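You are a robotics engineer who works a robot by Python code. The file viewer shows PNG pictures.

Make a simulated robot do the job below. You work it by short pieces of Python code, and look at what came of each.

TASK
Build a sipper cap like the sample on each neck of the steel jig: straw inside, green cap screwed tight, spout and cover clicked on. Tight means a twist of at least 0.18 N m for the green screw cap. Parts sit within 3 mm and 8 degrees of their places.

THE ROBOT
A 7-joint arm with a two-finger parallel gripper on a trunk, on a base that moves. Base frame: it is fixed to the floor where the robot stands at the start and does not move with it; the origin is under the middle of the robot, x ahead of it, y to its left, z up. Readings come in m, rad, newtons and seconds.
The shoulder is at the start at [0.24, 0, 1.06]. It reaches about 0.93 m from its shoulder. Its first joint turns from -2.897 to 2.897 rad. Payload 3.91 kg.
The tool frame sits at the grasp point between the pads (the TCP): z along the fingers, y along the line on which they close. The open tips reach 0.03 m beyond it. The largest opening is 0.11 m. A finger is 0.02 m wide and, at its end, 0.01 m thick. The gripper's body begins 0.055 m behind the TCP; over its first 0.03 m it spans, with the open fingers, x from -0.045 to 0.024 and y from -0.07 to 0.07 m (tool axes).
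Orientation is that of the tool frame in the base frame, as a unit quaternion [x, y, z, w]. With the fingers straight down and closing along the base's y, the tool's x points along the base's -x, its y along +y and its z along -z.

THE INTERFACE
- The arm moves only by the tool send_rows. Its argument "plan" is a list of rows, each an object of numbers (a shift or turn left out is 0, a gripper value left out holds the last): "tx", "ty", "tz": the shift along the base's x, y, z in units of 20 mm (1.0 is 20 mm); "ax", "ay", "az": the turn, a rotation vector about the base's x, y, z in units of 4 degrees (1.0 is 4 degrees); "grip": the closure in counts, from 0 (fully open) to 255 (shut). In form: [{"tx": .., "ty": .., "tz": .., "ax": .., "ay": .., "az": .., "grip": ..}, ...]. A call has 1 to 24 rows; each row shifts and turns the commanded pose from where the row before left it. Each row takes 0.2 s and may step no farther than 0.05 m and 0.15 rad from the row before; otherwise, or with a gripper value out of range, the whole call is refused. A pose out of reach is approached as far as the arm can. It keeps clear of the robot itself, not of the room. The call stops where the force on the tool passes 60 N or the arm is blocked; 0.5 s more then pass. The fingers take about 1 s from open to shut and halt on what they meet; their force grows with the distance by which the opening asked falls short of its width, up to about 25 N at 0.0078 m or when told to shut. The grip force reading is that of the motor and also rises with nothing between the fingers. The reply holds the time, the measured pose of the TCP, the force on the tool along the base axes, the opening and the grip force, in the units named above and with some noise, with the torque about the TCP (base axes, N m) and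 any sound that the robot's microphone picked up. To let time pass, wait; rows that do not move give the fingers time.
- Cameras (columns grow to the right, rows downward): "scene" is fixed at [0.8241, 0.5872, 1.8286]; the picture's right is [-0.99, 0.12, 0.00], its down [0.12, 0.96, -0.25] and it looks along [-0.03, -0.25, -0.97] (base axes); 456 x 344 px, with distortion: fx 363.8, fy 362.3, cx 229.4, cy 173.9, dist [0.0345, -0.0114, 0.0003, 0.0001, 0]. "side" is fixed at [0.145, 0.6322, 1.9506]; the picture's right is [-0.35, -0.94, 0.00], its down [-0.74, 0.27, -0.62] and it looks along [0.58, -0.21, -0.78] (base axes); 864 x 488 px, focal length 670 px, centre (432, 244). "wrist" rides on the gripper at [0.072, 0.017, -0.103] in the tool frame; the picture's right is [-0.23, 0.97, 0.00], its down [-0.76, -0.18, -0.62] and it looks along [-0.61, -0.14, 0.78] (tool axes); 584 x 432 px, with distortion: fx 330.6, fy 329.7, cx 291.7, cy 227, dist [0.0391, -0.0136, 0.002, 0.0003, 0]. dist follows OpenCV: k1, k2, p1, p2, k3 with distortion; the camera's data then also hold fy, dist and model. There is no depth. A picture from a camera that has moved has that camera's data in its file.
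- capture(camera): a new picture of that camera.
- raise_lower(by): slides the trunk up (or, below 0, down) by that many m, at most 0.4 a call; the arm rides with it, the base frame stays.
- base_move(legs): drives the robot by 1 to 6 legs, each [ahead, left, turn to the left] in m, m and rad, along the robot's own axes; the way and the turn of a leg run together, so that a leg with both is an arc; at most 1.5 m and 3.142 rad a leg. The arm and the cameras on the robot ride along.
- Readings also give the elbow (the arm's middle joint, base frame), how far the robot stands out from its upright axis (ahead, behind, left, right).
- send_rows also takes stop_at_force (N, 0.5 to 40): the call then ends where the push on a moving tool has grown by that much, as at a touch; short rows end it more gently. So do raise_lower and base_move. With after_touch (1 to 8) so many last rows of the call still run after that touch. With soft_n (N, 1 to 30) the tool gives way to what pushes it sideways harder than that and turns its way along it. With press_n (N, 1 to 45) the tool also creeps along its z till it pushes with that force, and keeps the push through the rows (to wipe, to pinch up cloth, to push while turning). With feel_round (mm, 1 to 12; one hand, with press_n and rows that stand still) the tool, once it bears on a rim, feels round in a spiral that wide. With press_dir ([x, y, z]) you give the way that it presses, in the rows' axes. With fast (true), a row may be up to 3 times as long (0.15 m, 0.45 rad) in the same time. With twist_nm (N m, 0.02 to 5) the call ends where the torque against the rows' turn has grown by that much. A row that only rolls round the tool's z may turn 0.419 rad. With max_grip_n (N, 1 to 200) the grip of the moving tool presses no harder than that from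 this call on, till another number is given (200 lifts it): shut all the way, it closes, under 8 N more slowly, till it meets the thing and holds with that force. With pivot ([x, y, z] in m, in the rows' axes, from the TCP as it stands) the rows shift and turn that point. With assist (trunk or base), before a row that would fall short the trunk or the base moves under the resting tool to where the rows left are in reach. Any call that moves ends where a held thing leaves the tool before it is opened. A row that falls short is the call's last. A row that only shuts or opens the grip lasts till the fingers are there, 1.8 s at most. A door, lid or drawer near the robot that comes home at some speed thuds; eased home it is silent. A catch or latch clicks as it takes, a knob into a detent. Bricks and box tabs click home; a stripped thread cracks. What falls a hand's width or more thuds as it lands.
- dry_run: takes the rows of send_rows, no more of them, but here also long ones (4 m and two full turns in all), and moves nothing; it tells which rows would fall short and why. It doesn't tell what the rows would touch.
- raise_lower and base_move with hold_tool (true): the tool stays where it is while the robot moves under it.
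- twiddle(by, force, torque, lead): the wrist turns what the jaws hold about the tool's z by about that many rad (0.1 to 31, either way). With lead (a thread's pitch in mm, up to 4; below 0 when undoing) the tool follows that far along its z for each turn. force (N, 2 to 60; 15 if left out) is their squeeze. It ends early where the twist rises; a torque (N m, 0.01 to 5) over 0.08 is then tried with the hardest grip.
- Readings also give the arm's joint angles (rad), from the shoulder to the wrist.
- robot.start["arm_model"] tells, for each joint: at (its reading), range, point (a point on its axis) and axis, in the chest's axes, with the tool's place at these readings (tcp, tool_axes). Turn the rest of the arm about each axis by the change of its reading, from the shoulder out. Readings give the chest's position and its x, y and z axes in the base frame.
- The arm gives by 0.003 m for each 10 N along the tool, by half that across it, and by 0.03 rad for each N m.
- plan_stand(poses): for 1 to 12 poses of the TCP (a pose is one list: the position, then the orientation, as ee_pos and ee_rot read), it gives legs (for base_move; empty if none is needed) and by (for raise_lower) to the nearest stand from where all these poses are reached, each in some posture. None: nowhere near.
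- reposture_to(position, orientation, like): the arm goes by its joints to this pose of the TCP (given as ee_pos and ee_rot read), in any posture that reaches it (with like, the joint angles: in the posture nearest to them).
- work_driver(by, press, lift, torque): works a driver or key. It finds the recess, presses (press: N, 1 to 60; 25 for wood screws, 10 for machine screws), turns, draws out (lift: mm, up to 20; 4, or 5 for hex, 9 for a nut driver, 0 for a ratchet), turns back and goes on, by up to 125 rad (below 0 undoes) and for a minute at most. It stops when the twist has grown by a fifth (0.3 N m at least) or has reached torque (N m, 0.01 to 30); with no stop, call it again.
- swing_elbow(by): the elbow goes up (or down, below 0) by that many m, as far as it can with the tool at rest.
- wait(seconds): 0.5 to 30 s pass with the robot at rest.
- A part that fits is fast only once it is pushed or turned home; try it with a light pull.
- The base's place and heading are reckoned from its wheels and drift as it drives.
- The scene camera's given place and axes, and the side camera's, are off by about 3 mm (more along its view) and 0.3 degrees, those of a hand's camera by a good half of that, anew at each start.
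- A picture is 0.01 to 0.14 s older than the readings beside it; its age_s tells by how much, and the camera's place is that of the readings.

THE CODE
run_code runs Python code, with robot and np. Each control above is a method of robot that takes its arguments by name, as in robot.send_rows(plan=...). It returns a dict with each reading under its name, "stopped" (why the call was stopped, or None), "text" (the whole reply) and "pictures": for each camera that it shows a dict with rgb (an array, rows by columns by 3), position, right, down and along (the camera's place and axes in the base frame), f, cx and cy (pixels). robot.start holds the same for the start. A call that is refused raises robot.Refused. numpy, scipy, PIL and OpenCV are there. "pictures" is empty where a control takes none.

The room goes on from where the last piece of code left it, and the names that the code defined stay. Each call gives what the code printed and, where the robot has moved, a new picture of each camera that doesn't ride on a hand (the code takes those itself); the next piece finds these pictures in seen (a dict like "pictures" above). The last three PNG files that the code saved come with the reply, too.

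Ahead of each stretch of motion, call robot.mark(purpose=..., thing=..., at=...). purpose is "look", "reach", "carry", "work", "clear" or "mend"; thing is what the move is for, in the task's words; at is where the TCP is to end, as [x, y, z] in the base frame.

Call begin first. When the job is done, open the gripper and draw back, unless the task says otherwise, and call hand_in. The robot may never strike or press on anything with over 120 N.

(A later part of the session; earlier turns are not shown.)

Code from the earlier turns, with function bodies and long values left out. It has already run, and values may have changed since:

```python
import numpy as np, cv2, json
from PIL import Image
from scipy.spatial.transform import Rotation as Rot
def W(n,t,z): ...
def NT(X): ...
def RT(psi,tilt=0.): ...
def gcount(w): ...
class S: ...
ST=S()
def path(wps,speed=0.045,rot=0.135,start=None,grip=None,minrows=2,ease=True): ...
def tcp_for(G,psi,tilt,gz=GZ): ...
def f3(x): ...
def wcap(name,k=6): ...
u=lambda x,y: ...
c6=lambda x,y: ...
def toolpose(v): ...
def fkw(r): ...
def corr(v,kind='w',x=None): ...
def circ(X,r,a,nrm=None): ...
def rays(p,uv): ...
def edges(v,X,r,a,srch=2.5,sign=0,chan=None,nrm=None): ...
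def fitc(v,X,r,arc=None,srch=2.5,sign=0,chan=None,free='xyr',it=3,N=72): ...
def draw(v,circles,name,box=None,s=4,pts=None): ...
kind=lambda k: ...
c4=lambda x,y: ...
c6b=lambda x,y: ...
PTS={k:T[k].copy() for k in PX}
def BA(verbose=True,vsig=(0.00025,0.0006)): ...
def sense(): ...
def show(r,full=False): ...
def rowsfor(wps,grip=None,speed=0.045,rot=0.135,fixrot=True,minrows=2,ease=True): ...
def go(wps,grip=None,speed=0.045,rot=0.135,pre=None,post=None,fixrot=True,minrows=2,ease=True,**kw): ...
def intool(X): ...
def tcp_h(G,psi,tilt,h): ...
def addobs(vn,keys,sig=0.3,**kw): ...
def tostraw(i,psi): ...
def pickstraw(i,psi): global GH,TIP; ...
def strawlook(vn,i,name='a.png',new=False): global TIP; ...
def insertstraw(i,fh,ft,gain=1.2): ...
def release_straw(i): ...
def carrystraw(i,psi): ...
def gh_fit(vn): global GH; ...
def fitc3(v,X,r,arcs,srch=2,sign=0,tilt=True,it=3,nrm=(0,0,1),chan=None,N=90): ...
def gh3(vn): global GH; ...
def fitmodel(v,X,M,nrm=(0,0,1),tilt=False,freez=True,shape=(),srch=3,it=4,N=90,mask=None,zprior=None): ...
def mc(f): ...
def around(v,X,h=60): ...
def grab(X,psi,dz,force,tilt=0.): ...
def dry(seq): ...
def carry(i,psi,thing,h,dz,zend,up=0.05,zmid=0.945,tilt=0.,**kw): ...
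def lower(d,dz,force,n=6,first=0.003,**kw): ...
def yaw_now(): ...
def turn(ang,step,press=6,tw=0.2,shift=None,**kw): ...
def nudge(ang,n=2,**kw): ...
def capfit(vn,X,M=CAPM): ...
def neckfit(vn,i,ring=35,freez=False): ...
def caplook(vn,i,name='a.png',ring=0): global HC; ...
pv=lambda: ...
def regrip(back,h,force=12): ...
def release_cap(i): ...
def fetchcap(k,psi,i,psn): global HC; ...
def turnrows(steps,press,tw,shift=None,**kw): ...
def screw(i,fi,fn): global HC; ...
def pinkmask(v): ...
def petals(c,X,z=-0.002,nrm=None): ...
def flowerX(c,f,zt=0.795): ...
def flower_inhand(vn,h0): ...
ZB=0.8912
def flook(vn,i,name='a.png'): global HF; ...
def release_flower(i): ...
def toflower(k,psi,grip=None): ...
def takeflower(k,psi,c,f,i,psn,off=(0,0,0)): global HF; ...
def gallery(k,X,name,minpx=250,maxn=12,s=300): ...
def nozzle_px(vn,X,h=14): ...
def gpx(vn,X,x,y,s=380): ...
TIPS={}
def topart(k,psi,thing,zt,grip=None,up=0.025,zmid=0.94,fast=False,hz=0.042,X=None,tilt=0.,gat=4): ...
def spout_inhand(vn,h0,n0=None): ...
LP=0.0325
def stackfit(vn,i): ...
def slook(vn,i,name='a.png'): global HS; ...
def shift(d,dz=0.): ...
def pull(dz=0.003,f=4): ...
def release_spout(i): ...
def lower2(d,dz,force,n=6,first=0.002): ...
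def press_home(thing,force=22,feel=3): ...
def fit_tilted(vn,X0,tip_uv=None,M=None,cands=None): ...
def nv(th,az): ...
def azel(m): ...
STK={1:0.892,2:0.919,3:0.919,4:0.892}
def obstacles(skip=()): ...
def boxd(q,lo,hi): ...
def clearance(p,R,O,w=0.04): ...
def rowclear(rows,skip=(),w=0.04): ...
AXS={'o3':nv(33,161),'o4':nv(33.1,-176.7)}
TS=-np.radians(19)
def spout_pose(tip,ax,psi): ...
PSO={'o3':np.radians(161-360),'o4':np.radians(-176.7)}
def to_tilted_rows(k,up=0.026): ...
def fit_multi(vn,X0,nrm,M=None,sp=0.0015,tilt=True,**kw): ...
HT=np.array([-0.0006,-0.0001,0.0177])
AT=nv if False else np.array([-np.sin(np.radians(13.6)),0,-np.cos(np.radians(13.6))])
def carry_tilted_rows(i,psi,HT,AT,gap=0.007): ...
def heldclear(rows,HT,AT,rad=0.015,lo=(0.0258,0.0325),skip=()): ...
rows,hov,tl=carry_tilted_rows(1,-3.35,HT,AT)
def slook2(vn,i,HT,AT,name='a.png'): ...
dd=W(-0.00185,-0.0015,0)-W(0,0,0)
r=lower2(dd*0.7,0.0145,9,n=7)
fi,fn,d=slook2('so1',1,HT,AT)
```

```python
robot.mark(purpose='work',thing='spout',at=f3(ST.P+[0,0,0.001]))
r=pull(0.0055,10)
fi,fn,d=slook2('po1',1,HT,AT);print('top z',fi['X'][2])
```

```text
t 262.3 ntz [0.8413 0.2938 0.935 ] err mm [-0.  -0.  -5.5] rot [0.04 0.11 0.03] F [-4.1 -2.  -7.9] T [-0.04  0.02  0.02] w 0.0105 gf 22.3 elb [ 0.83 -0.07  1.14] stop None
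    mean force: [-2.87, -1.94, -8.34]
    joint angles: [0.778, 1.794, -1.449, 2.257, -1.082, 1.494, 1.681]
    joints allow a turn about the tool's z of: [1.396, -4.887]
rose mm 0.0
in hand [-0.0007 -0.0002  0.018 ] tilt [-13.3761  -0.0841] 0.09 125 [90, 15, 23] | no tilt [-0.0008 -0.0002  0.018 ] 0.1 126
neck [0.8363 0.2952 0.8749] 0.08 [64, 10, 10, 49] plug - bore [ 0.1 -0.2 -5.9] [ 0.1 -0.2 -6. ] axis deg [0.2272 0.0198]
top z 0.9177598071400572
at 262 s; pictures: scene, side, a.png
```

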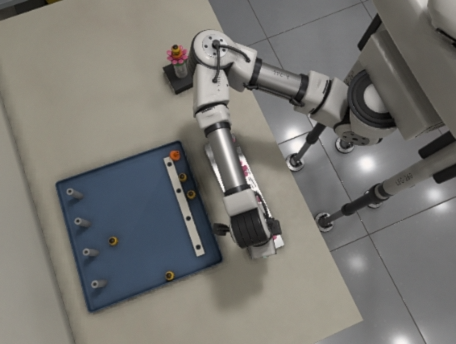

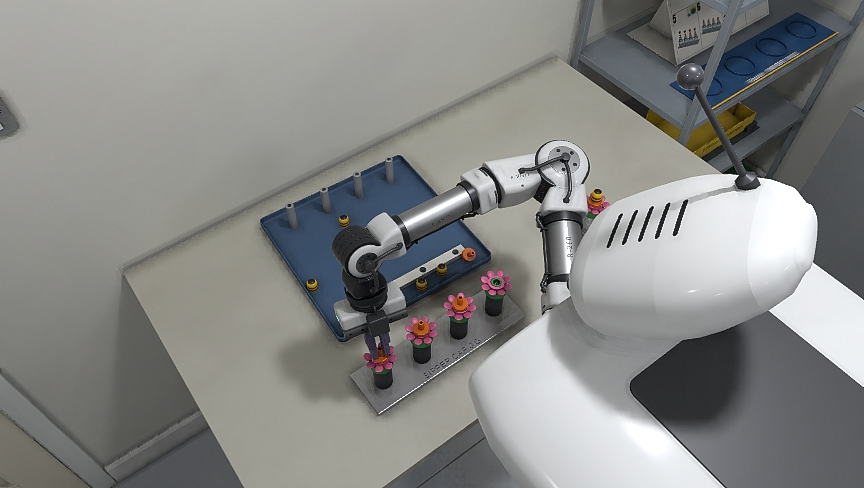

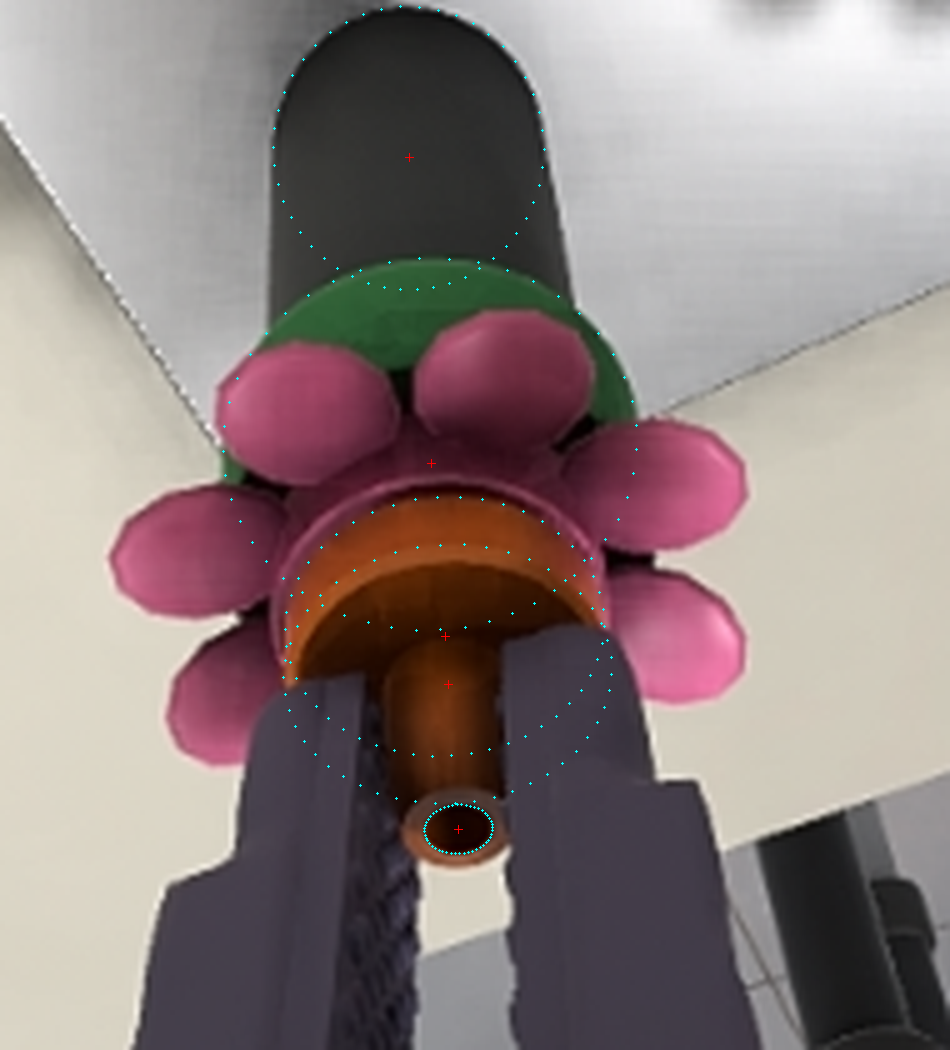

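```python
a=release_spout(1);Image.fromarray(a).save('a.png');STK[1]=0.919
def to_tilted_rows(k,up=0.026):
    psi=PSO[k];R=RT(psi,TS);ax=-R.apply([0,0,1]);Pg=spout_pose(TIPS[k],AXS[k],psi);hov=Pg+ax*0.025;P0=ST.P.copy();dps=psi-ST.psi
    a0=-ST.Ra.apply([0,0,1])
    mid=P0*0.5+hov*0.5+W(0.03,0,0)-W(0,0,0);mid[2]=P0[2]+up-0.004;pre=hov+ax*0.02+[0,0,0.02]+W(0.006,0.01,0)-W(0,0,0)
    return rowsfor([(P0+a0*up,ST.psi,ST.tilt),(mid,ST.psi+dps*0.55,ST.tilt*0.45+TS*0.55),(pre,ST.psi+dps*0.97,TS*0.95),(hov,psi,TS)]),hov,Pg
rows,hov,Pg=to_tilted_rows('o4');print(len(rows),rowclear(rows,skip=(1,)),NT(hov),NT(Pg));print(robot.dry_run(plan=rows)['text'])
```

```text
t 263.5 ntz [0.8414 0.2938 0.935 ] err mm [ 0.   0.  -5.5] rot [0.02 0.09 0.04] F [0.1 0.3 0.8] T [0.   0.   0.02] w 0.0376 gf 0.1 elb [ 0.83 -0.07  1.14] stop None
    mean force: [-0.12, -0.22, -0.26]
    joint angles: [0.777, 1.794, -1.45, 2.257, -1.084, 1.494, 1.681]
    joints allow a turn about the tool's z of: [1.396, -4.887]
spout done [0.8366 0.295  0.9178] 0.09 153 tilt [ 0.2645 -0.2011] vs neck [ 0.2 -0.2 42.9]
11 {'fing': 0.024, 'body': 0.017, 'wrist': 0.054, 'cam': 0.134} [ 0.9538 -0.0222  0.8556] [ 0.962  -0.0218  0.8319]
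every row is in reach
at 264 s; pictures: scene, side, a.png
```

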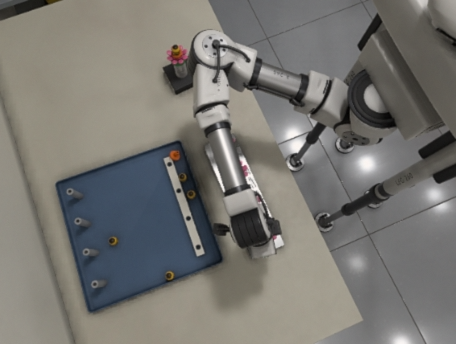

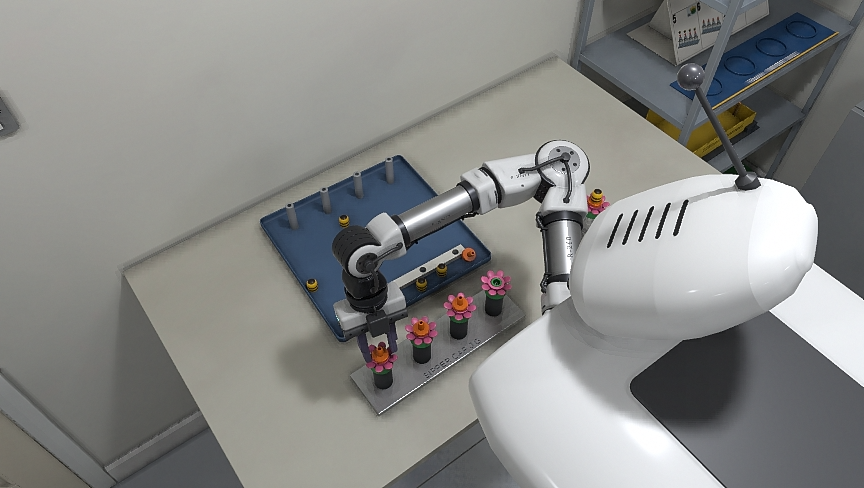

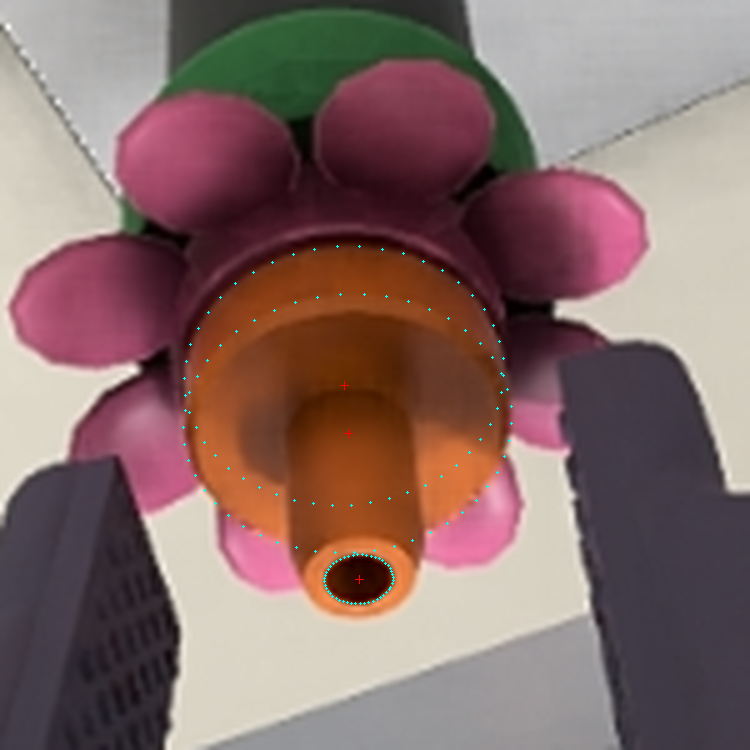

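```python
def rowlist(rows,w=0.04,skip=()):
    p=ST.P.copy();R=ST.Ra;O=obstacles(skip)
    for r_ in rows:
        p=p+0.02*np.array([r_.get(k,0) for k in('tx','ty','tz')]);R=Rot.from_rotvec(np.radians(4)*np.array([r_.get(k,0) for k in('ax','ay','az')]))*R
        print(np.round(NT(p),3),{k:round(float(x),3) for k,x in clearance(p,R,O,w).items()})
rowlist(rows)
print('grasp',clearance(Pg,RT(PSO['o4'],TS),obstacles(),0.03))
print('o3 grasp was',clearance(W(0.9668,0.2808,0.8321),RT(PSO['o3'],TS),obstacles(),0.03))
```

```text
[0.845 0.293 0.955] {'fing': 0.005, 'body': 0.087, 'wrist': 0.149, 'cam': 0.134}
[0.87  0.266 0.96 ] {'fing': 0.02, 'body': 0.098, 'wrist': 0.158, 'cam': 0.151}
[0.889 0.229 0.959] {'fing': 0.029, 'body': 0.1, 'wrist': 0.16, 'cam': 0.164}
[0.906 0.192 0.959] {'fing': 0.045, 'body': 0.097, 'wrist': 0.157, 'cam': 0.179}
[0.922 0.154 0.958] {'fing': 0.052, 'body': 0.095, 'wrist': 0.153, 'cam': 0.184}
[0.933 0.114 0.955] {'fing': 0.064, 'body': 0.092, 'wrist': 0.144, 'cam': 0.189}
[0.941 0.075 0.946] {'fing': 0.069, 'body': 0.084, 'wrist': 0.133, 'cam': 0.19}
[0.948 0.037 0.931] {'fing': 0.073, 'body': 0.07, 'wrist': 0.123, 'cam': 0.179}
[0.952 0.002 0.91 ] {'fing': 0.071, 'body': 0.061, 'wrist': 0.111, 'cam': 0.166}
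[ 0.954 -0.019  0.876] {'fing': 0.061, 'body': 0.028, 'wrist': 0.075, 'cam': 0.146}
[ 0.954 -0.022  0.856] {'fing': 0.055, 'body': 0.017, 'wrist': 0.054, 'cam': 0.134}
grasp {'fing': np.float64(0.06328607968141134), 'body': np.float64(0.01701389835013789), 'wrist': np.float64(0.03262589856038006), 'cam': np.float64(0.1284113820833792)}
o3 grasp was {'fing': np.float64(0.06891095233573827), 'body': np.float64(0.01646634794806987), 'wrist': np.float64(0.03067556869297876), 'cam': np.float64(0.12101668097736495)}
at 264 s; pictures: none, as the robot has not moved
```

```python
robot.mark(purpose='reach',thing='spout',at=f3(Pg))
rows[0]['tz']+=0.1;rows[4]['tz']-=0.1
rows[4]['grip']=gcount(0.03)
r=robot.send_rows(plan=rows);ST.p=hov;ST.psi=PSO['o4'];ST.tilt=TS;show(r)
v=wcap('ho4',10);c,f=fit_multi('ho4',TIPS['o4'],AXS['o4'])
print(NT(f['X']),NT(f['nrm']),f['rms'],f['inl'],f['ns'],'prev',NT(TIPS['o4']),NT(AXS['o4']))
q=f['uv'];draw(c,mc(f),'a.png',(q[0]-70,q[1]-80,q[0]+70,q[1]+60),5);draw(c,[],'b.png',None,2);
```

```text
t 266.1 ntz [ 0.9554 -0.0209  0.857 ] err mm [1.6 1.4 1.4] rot [ 0.27 -0.17 -0.07] F [ 0.1 -0.3  0. ] T [ 0.02 -0.03  0.04] w 0.0308 gf 0.1 elb [ 0.58 -0.21  1.04] stop None
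    joint angles: [1.595, 1.518, -1.569, 2.236, -1.796, 1.325, 0.607]
    joints allow a turn about the tool's z of: [2.618, -3.665]
[ 0.9678 -0.0211  0.8141] [-0.5427 -0.0275  0.8395] 0.08388265317928069 167 [90, 24, 32, 29] prev [ 0.9666 -0.0215  0.8143] [-0.5452 -0.0314  0.8377]
at 266 s; pictures: scene, side, a.png, b.png
```

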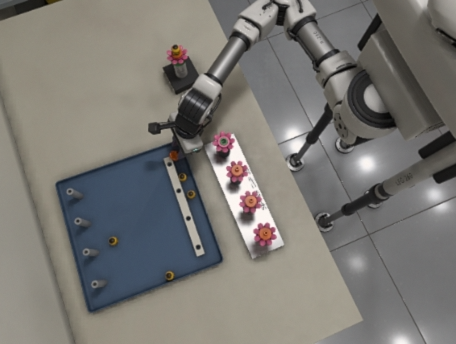

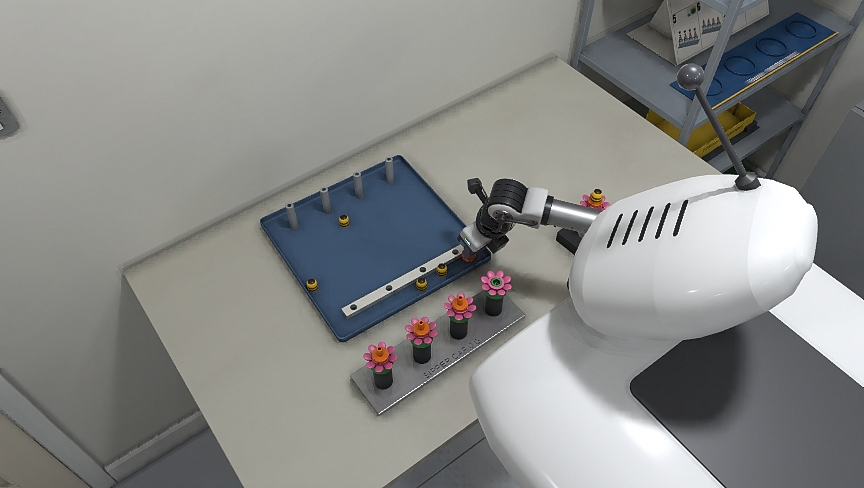

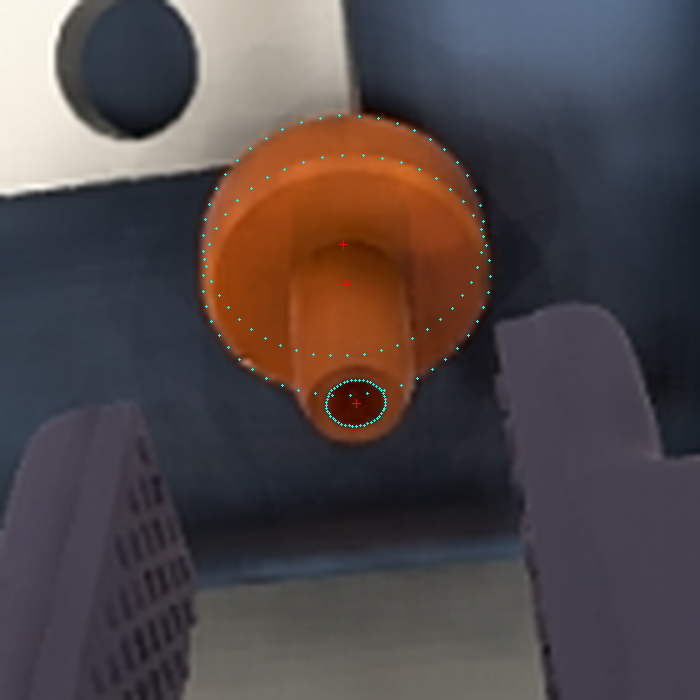

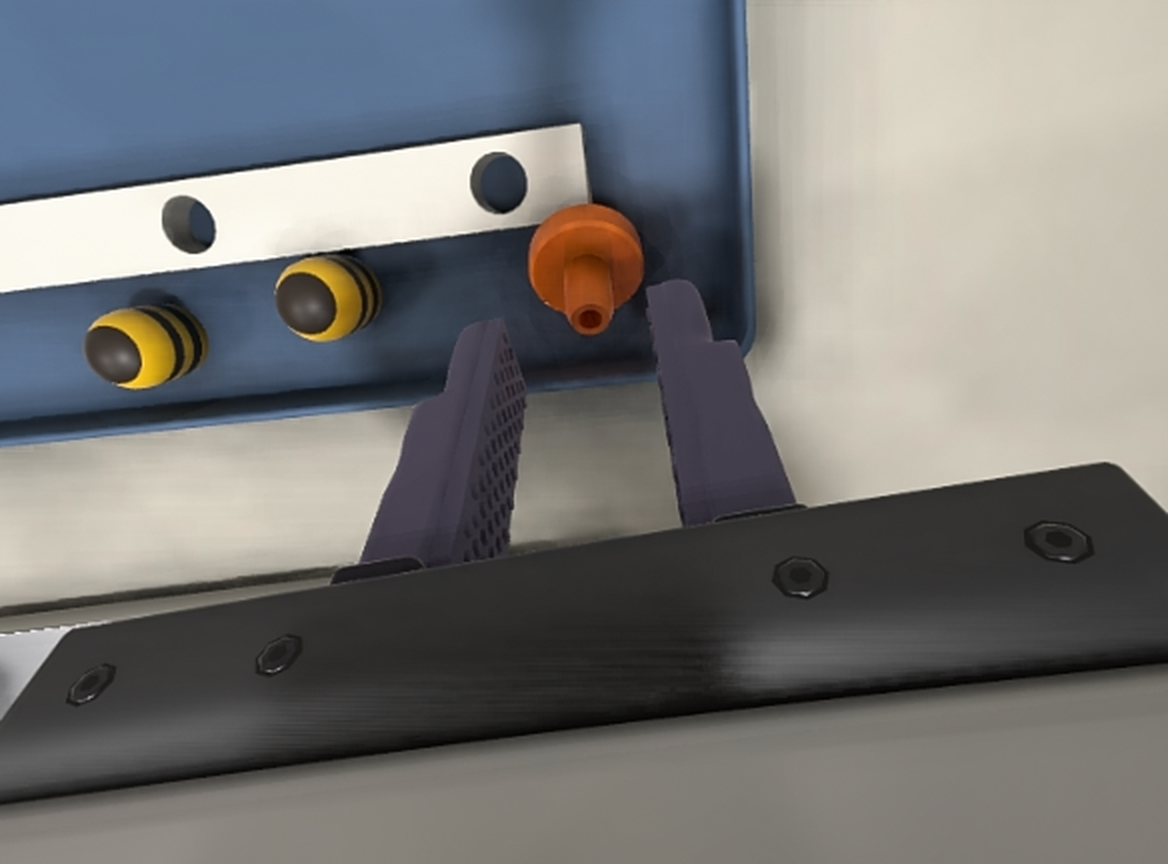

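```python
TIPS['o4']=f['X'];AXS['o4']=f['nrm'];Pg=spout_pose(TIPS['o4'],AXS['o4'],PSO['o4'])
print(NT(Pg),NT(Pg-ST.P))
r=go([(Pg,PSO['o4'],TS)],speed=0.014,post=[{'tz':0}])
v=wcap('go4a',10);c,f2=fit_multi('go4a',TIPS['o4'],AXS['o4'])
h=intool(f2['X']);a_=ST.Ra.inv().apply(f2['nrm'])
print('tip in tool',h,'axis',a_,f2['inl'],f2['rms'])
for x in(-0.01,0.01): print('tip corner below spout top',-(np.array([x,0,0.03])-h)@a_)
q=f2['uv'];draw(c,mc(f2),'a.png',(q[0]-80,q[1]-100,q[0]+80,q[1]+60),5);
```

```text
[ 0.9632 -0.0214  0.8317] [ 0.0078 -0.0005 -0.0252]
t 267.0 ntz [ 0.9615 -0.021   0.8322] err mm [-1.7  0.4  0.4] rot [ 0.29  0.03 -0.21] F [-0.2  0.6  0.5] T [ 0.03 -0.01  0.02] w 0.0308 gf 0.0 elb [ 0.58 -0.21  1.03] stop None
    joint angles: [1.578, 1.491, -1.625, 2.204, -1.85, 1.295, 0.602]
    joints allow a turn about the tool's z of: [2.793, -3.665]
tip in tool [-0.0014 -0.001   0.0182] axis [-0.239  -0.0065 -0.971 ] 140 0.20127898612267242
tip corner below spout top 0.009428964467897233
tip corner below spout top 0.014207981430020684
at 267 s; pictures: scene, side, a.png
```

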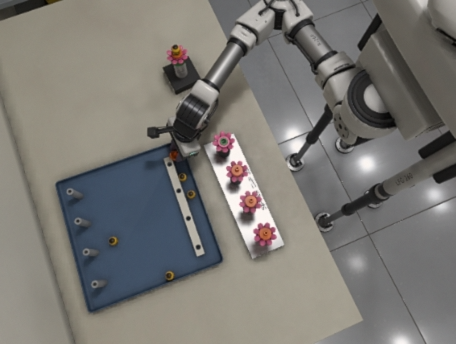

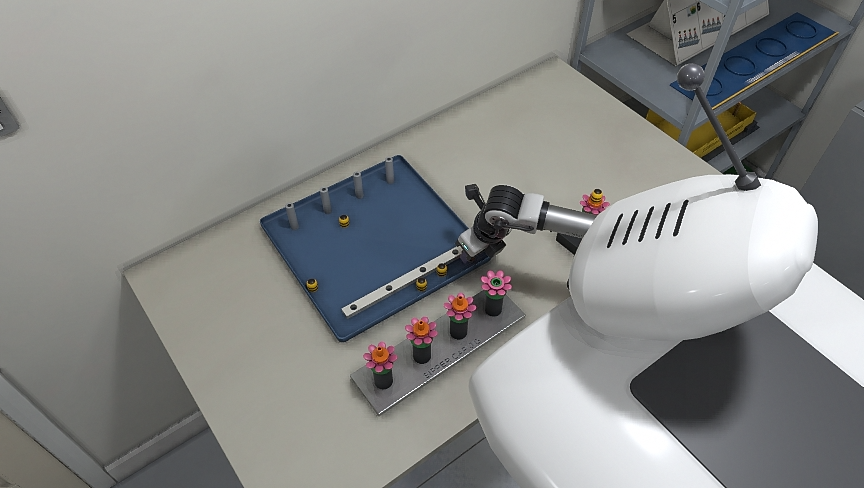

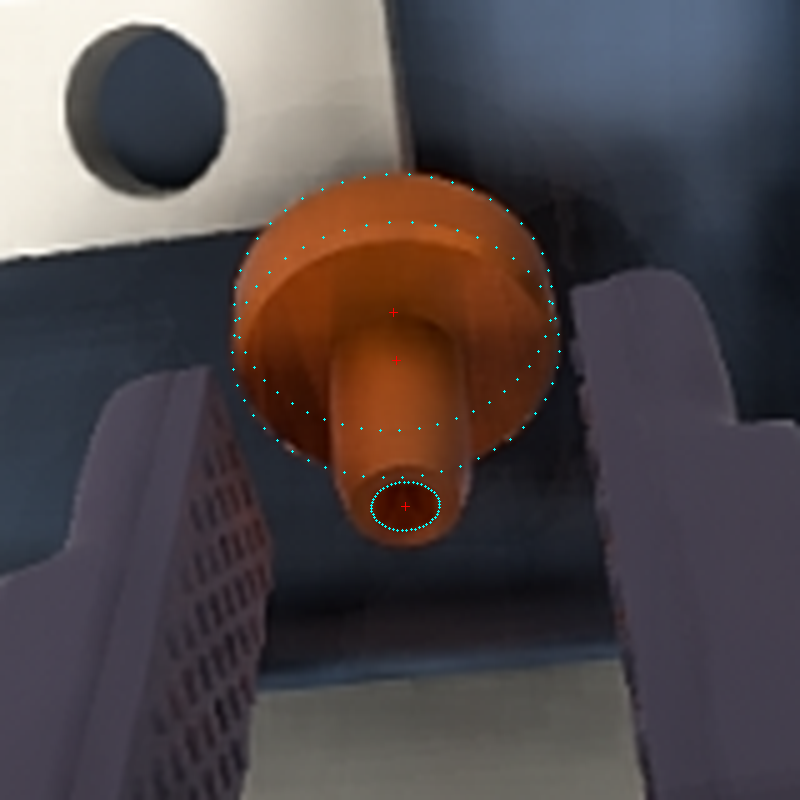

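```python
r=robot.send_rows(plan=[{'grip':255}],max_grip_n=22);show(r)
v=wcap('go4',10);c,fi,f0=spout_inhand('go4',intool(f2['X'])*[1,0,1],f2['nrm'])
q=fi['uv'];draw(c,mc(fi),'a.png',(q[0]-80,q[1]-100,q[0]+80,q[1]+60),5);
HT=np.array([-0.0011,-0.0001,0.018]);AT=np.array([-np.sin(np.radians(13.7)),0,-np.cos(np.radians(13.7))])
rows,hov,tl=carry_tilted_rows(4,-3.1,HT,AT);print(len(rows),NT(hov),np.degrees(tl),rowclear(rows,w=0.011));heldclear(rows,HT,AT)
print(robot.dry_run(plan=rows)['text'])
```

```text
t 268.3 ntz [ 0.961  -0.0227  0.834 ] err mm [-2.1 -1.3  2.2] rot [-0.06  0.13  0.24] F [ 0.1  0.1 -0.3] T [-0.    0.02  0.04] w 0.0106 gf 21.9 elb [ 0.58 -0.21  1.03] stop None
    mean force: [0.05, 0.11, 0.12]
    joint angles: [1.576, 1.494, -1.627, 2.206, -1.85, 1.297, 0.599]
    joints allow a turn about the tool's z of: [2.793, -3.665]
in hand [-0.0009  0.0001  0.0172] tilt [-12.6896   1.2175] 0.11 95 [51, 18, 30] | no tilt [-0.0015 -0.0003  0.0181] 0.28 74
8 [0.8446 0.0247 0.9479] 13.700000000000001 {'fing': 0.023, 'body': 0.023, 'wrist': 0.052, 'cam': 0.134}
[ 0.983 -0.021  0.807] 0.121
[ 0.978 -0.021  0.841] 0.108
[ 0.967 -0.019  0.863] 0.092
[ 0.952 -0.015  0.885] 0.072
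[ 0.925 -0.007  0.905] 0.048
[0.887 0.006 0.91 ] 0.025
[0.852 0.019 0.91 ] 0.018
[0.839 0.025 0.898] 0.009
every row is in reach
at 268 s; pictures: scene, side, a.png
```

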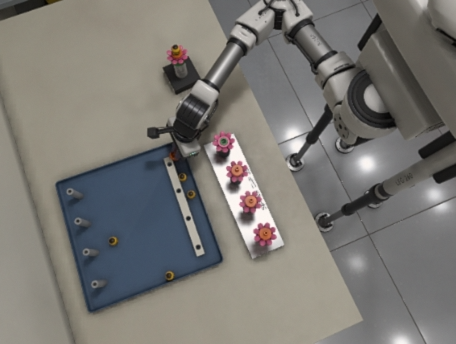

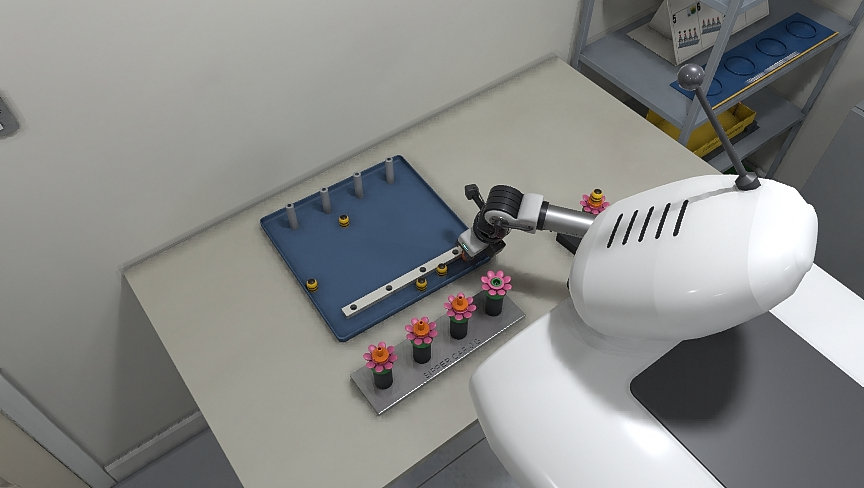

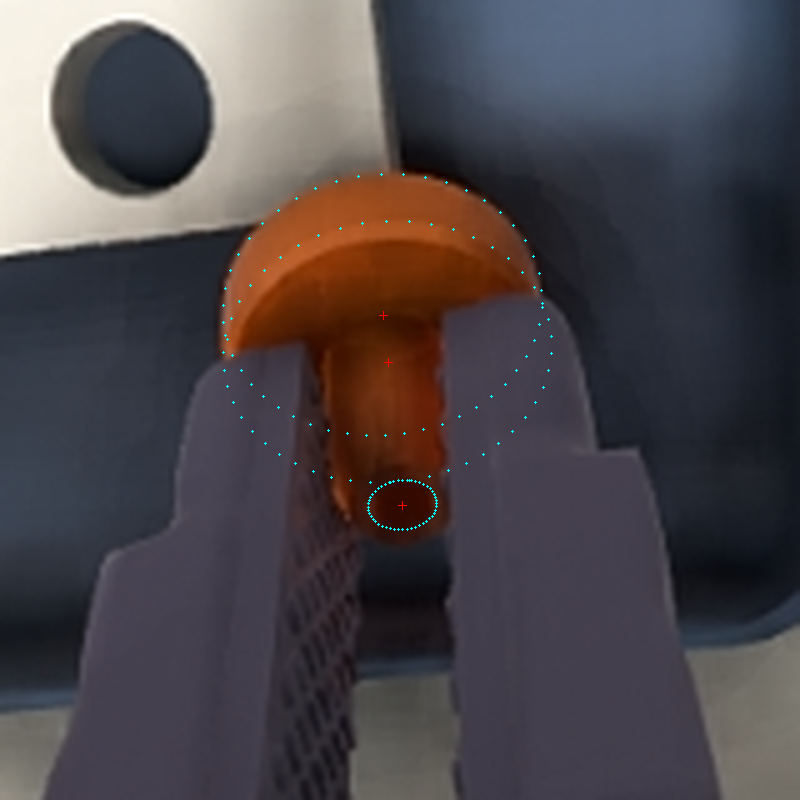

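```python
robot.mark(purpose='carry',thing='spout',at=f3(hov-[0,0,0.0135]))
r=robot.send_rows(plan=rows);ST.p=hov;ST.psi=-3.1;ST.tilt=tl;show(r)
fi,fn,d=slook2('co4',4,HT,AT)
```

```text
t 270.3 ntz [0.844  0.0265 0.9477] err mm [-0.6  1.8 -0.2] rot [-0.01  0.14 -0.1 ] F [-0.1  0.  -0.2] T [-0.02 -0.   -0.02] w 0.0105 gf 22.3 elb [ 0.61 -0.2   1.15] stop None
    joint angles: [1.504, 1.81, -1.424, 2.255, -1.133, 1.71, 0.733]
    joints allow a turn about the tool's z of: [0.698, -3.84]
in hand [-0.0013 -0.      0.018 ] tilt [-13.6743   0.7782] 0.09 116 [90, 7, 25] | no tilt [-0.0013 -0.      0.0179] 0.19 113
neck [0.8386 0.0254 0.8749] 0.08 [50, 5, 10, 49] plug - bore [-0.3  1.3  6.9] [-0.2  0.9  7. ] axis deg [ 0.0576 -0.7767]
at 270 s; pictures: scene, side, a.png
```

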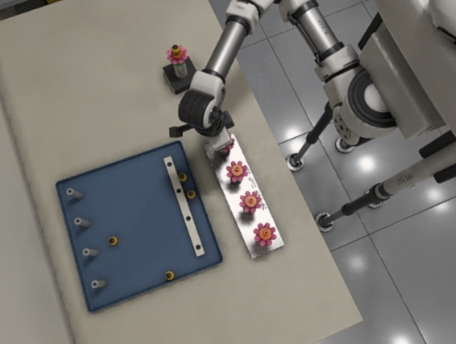

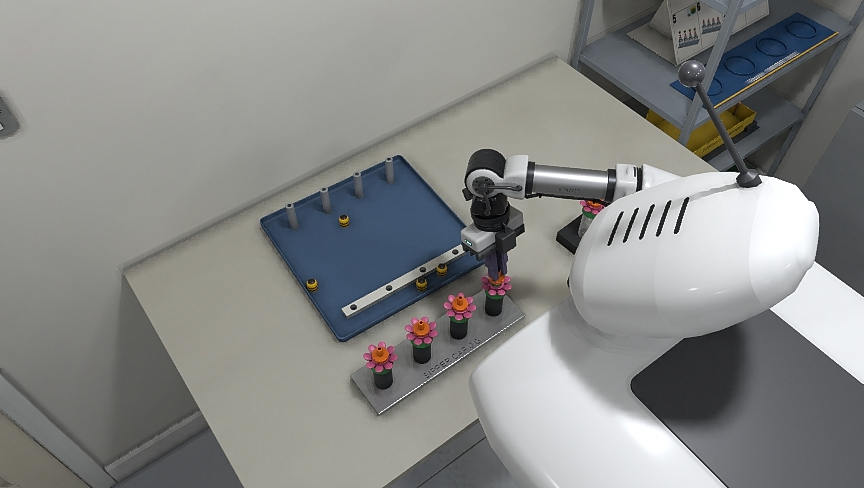

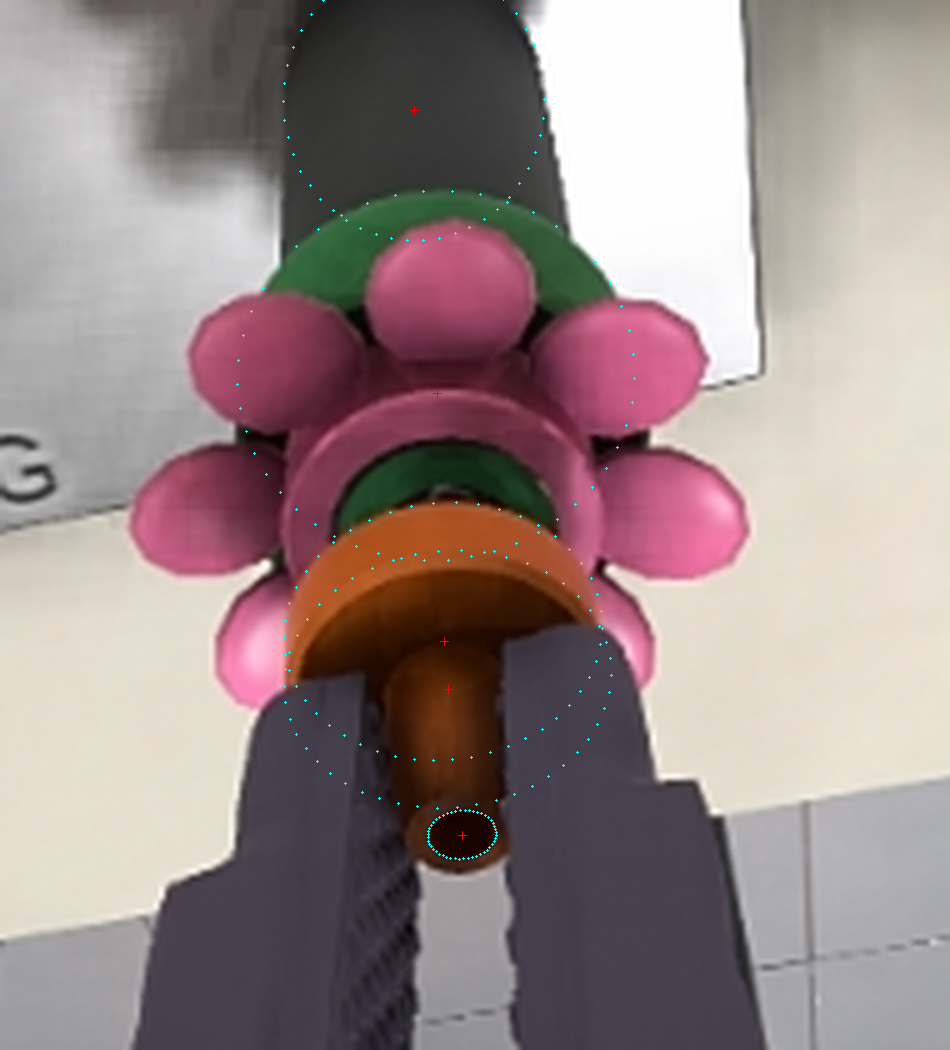

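```python
dd=W(0.00025,-0.0011,0)-W(0,0,0)
robot.mark(purpose='work',thing='spout',at=f3(ST.P+dd-[0,0,0.013]))
r=lower2(dd*0.7,0.0158,9,n=7)
fi,fn,d=slook2('so4',4,HT,AT);print('top z',fi['X'][2])
```

```text
t 272.1 ntz [0.8469 0.0252 0.9392] err mm [ 2.7 -0.6  7.3] rot [ 0.11  0.05 -0.1 ] F [0.1 0.5 1.2] T [0.01 0.03 0.01] w 0.0105 gf 21.9 elb [ 0.61 -0.2   1.15] stop stopped in row 7: the force on the tool changed by as much as was asked; the commanded pose now lies on the row's line, as far along as the tool got
    joint angles: [1.497, 1.801, -1.445, 2.253, -1.154, 1.698, 0.731]
    joints allow a turn about the tool's z of: [0.873, -3.84]
    stopped in row 7: the force on the tool changed by as much as was asked; the commanded pose now lies on the row's line, as far along as the tool got
in hand [-0.0015 -0.0001  0.0182] tilt [-13.7742   0.8198] 0.1 126 [90, 12, 30] | no tilt [-0.0014 -0.0001  0.0182] 0.19 120
neck [0.8394 0.0246 0.8749] 0.17 [45, 5, 10, 51] plug - bore [ 1.8  0.9 -1.9] [ 1.7  0.5 -1.8] axis deg [-0.1305 -0.941 ]
top z 0.921836536338164
at 272 s; pictures: scene, side, a.png
```

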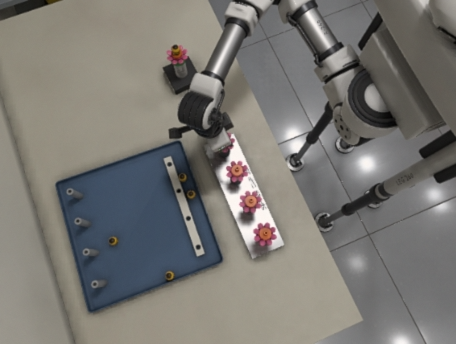

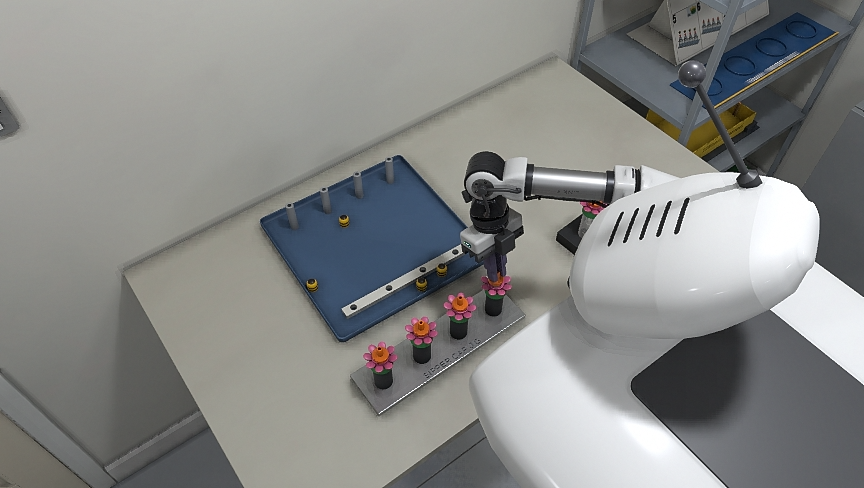

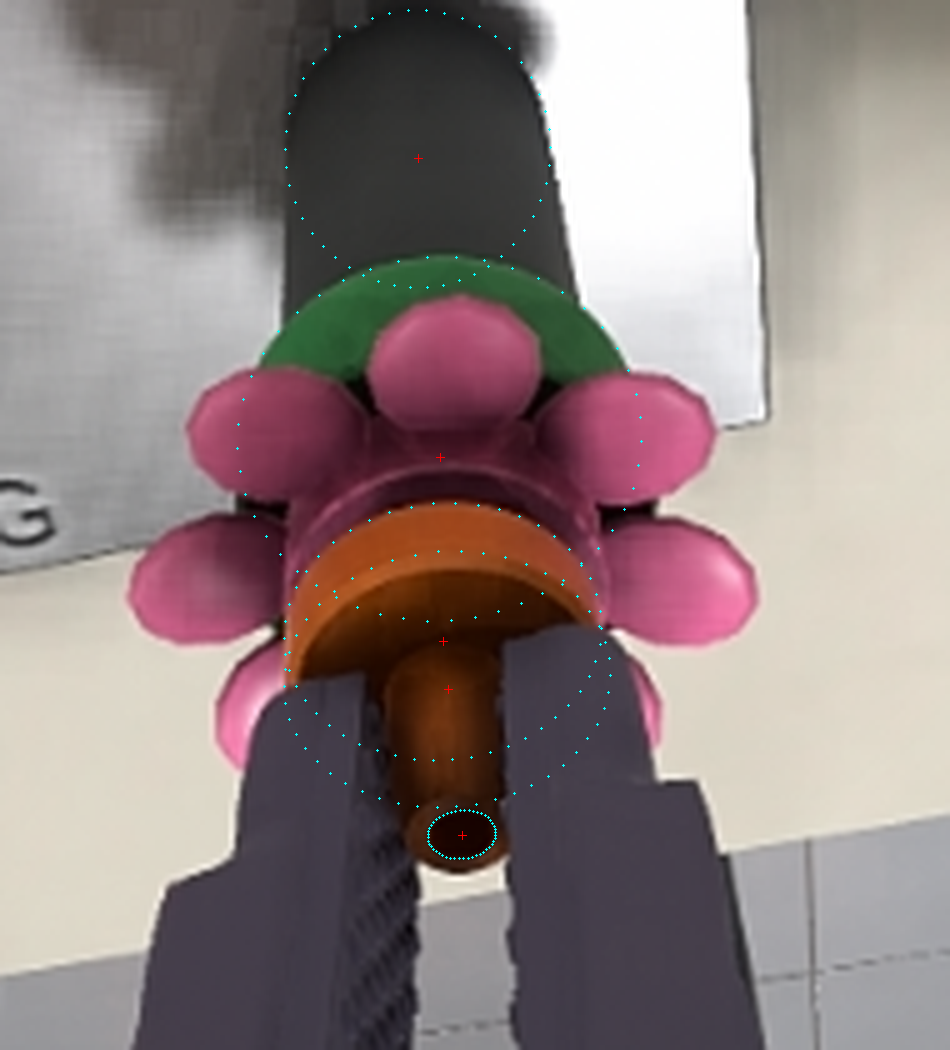

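```python
dd=W(-0.0017,-0.0006,0)-W(0,0,0)
robot.mark(purpose='work',thing='spout',at=f3(ST.P+dd-[0,0,0.0043]))
r=lower2(dd,0.0068,10,n=4,first=0.0002)
fi,fn,d=slook2('so4b',4,HT,AT);print('top z',fi['X'][2])
```

```text
t 273.5 ntz [0.8447 0.0259 0.9351] err mm [-0.5  1.4  2.7] rot [ 0.07  0.17 -0.25] F [-3.   0.7  4.2] T [-0.06  0.04 -0.03] w 0.0105 gf 22.2 elb [ 0.61 -0.2   1.15] stop None
    joint angles: [1.501, 1.796, -1.459, 2.26, -1.166, 1.691, 0.733]
    joints allow a turn about the tool's z of: [1.047, -3.84]
    heard: snap
in hand [-0.0013 -0.0001  0.0179] tilt [-13.2395   0.5011] 0.1 126 [90, 13, 30] | no tilt [-0.0015 -0.0002  0.0182] 0.09 124
neck [0.8385 0.0262 0.8749] 0.17 [52, 5, 10, 53] plug - bore [ 0.3 -0.  -5.7] [ 0.2 -0.2 -5.9] axis deg [ 0.5288 -0.5588]
top z 0.9180459330557753
at 273 s; pictures: scene, side, a.png
```

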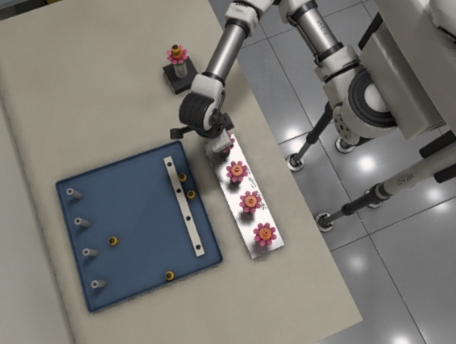

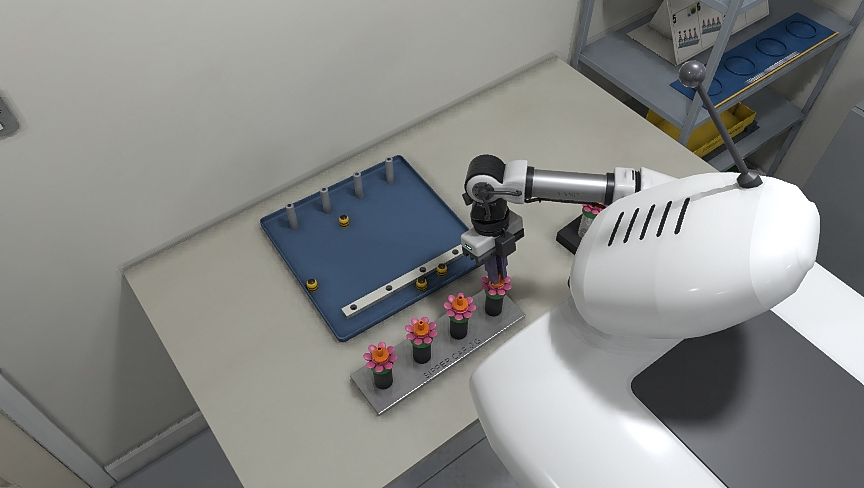

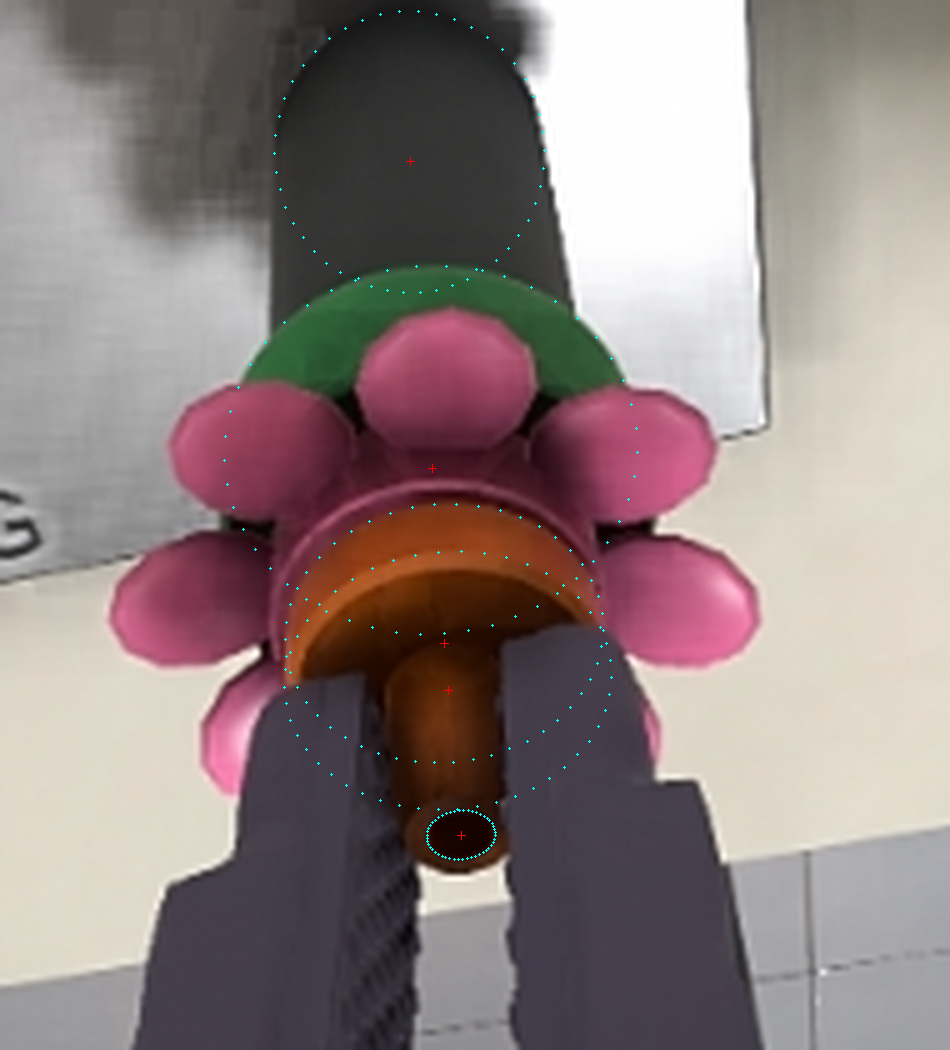

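```python
robot.mark(purpose='work',thing='spout',at=f3(ST.P+[0,0,0.001]))
z0=ST.P[2];r=pull(0.004,8)
fi,fn,d=slook2('po4',4,HT,AT);print('top z',fi['X'][2])
if r['wrist_force'][2]<-1.5 and fi['X'][2]<0.9192:
    a=release_spout(4);Image.fromarray(a).save('b.png');STK[4]=0.919
```

```text
t 275.0 ntz [0.8446 0.026  0.9351] err mm [-0.1  0.1 -4. ] rot [ 0.14  0.07 -0.25] F [-0.7  0.6 -0.9] T [ 0.02 -0.01 -0.02] w 0.0105 gf 21.8 elb [ 0.61 -0.2   1.15] stop stopped in row 5: the force on the tool changed by as much as was asked; the commanded pose now lies on the row's line, as far along as the tool got
    mean force: [-1.73, 0.61, -9.24]
    joint angles: [1.503, 1.796, -1.459, 2.262, -1.166, 1.691, 0.733]
    joints allow a turn about the tool's z of: [0.873, -3.84]
    stopped in row 5: the force on the tool changed by as much as was asked; the commanded pose now lies on the row's line, as far along as the tool got
rose mm 0.0
in hand [-0.0013 -0.0001  0.0179] tilt [-13.2895   0.2974] 0.09 124 [90, 13, 30] | no tilt [-0.0015 -0.0002  0.0182] 0.08 125
neck [0.8385 0.0262 0.8749] 0.08 [49, 5, 10, 53] plug - bore [ 0.4  0.  -5.7] [ 0.3 -0.1 -5.9] axis deg [ 0.3664 -0.4242]
top z 0.9180456024725927
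at 275 s; pictures: scene, side, a.png
```

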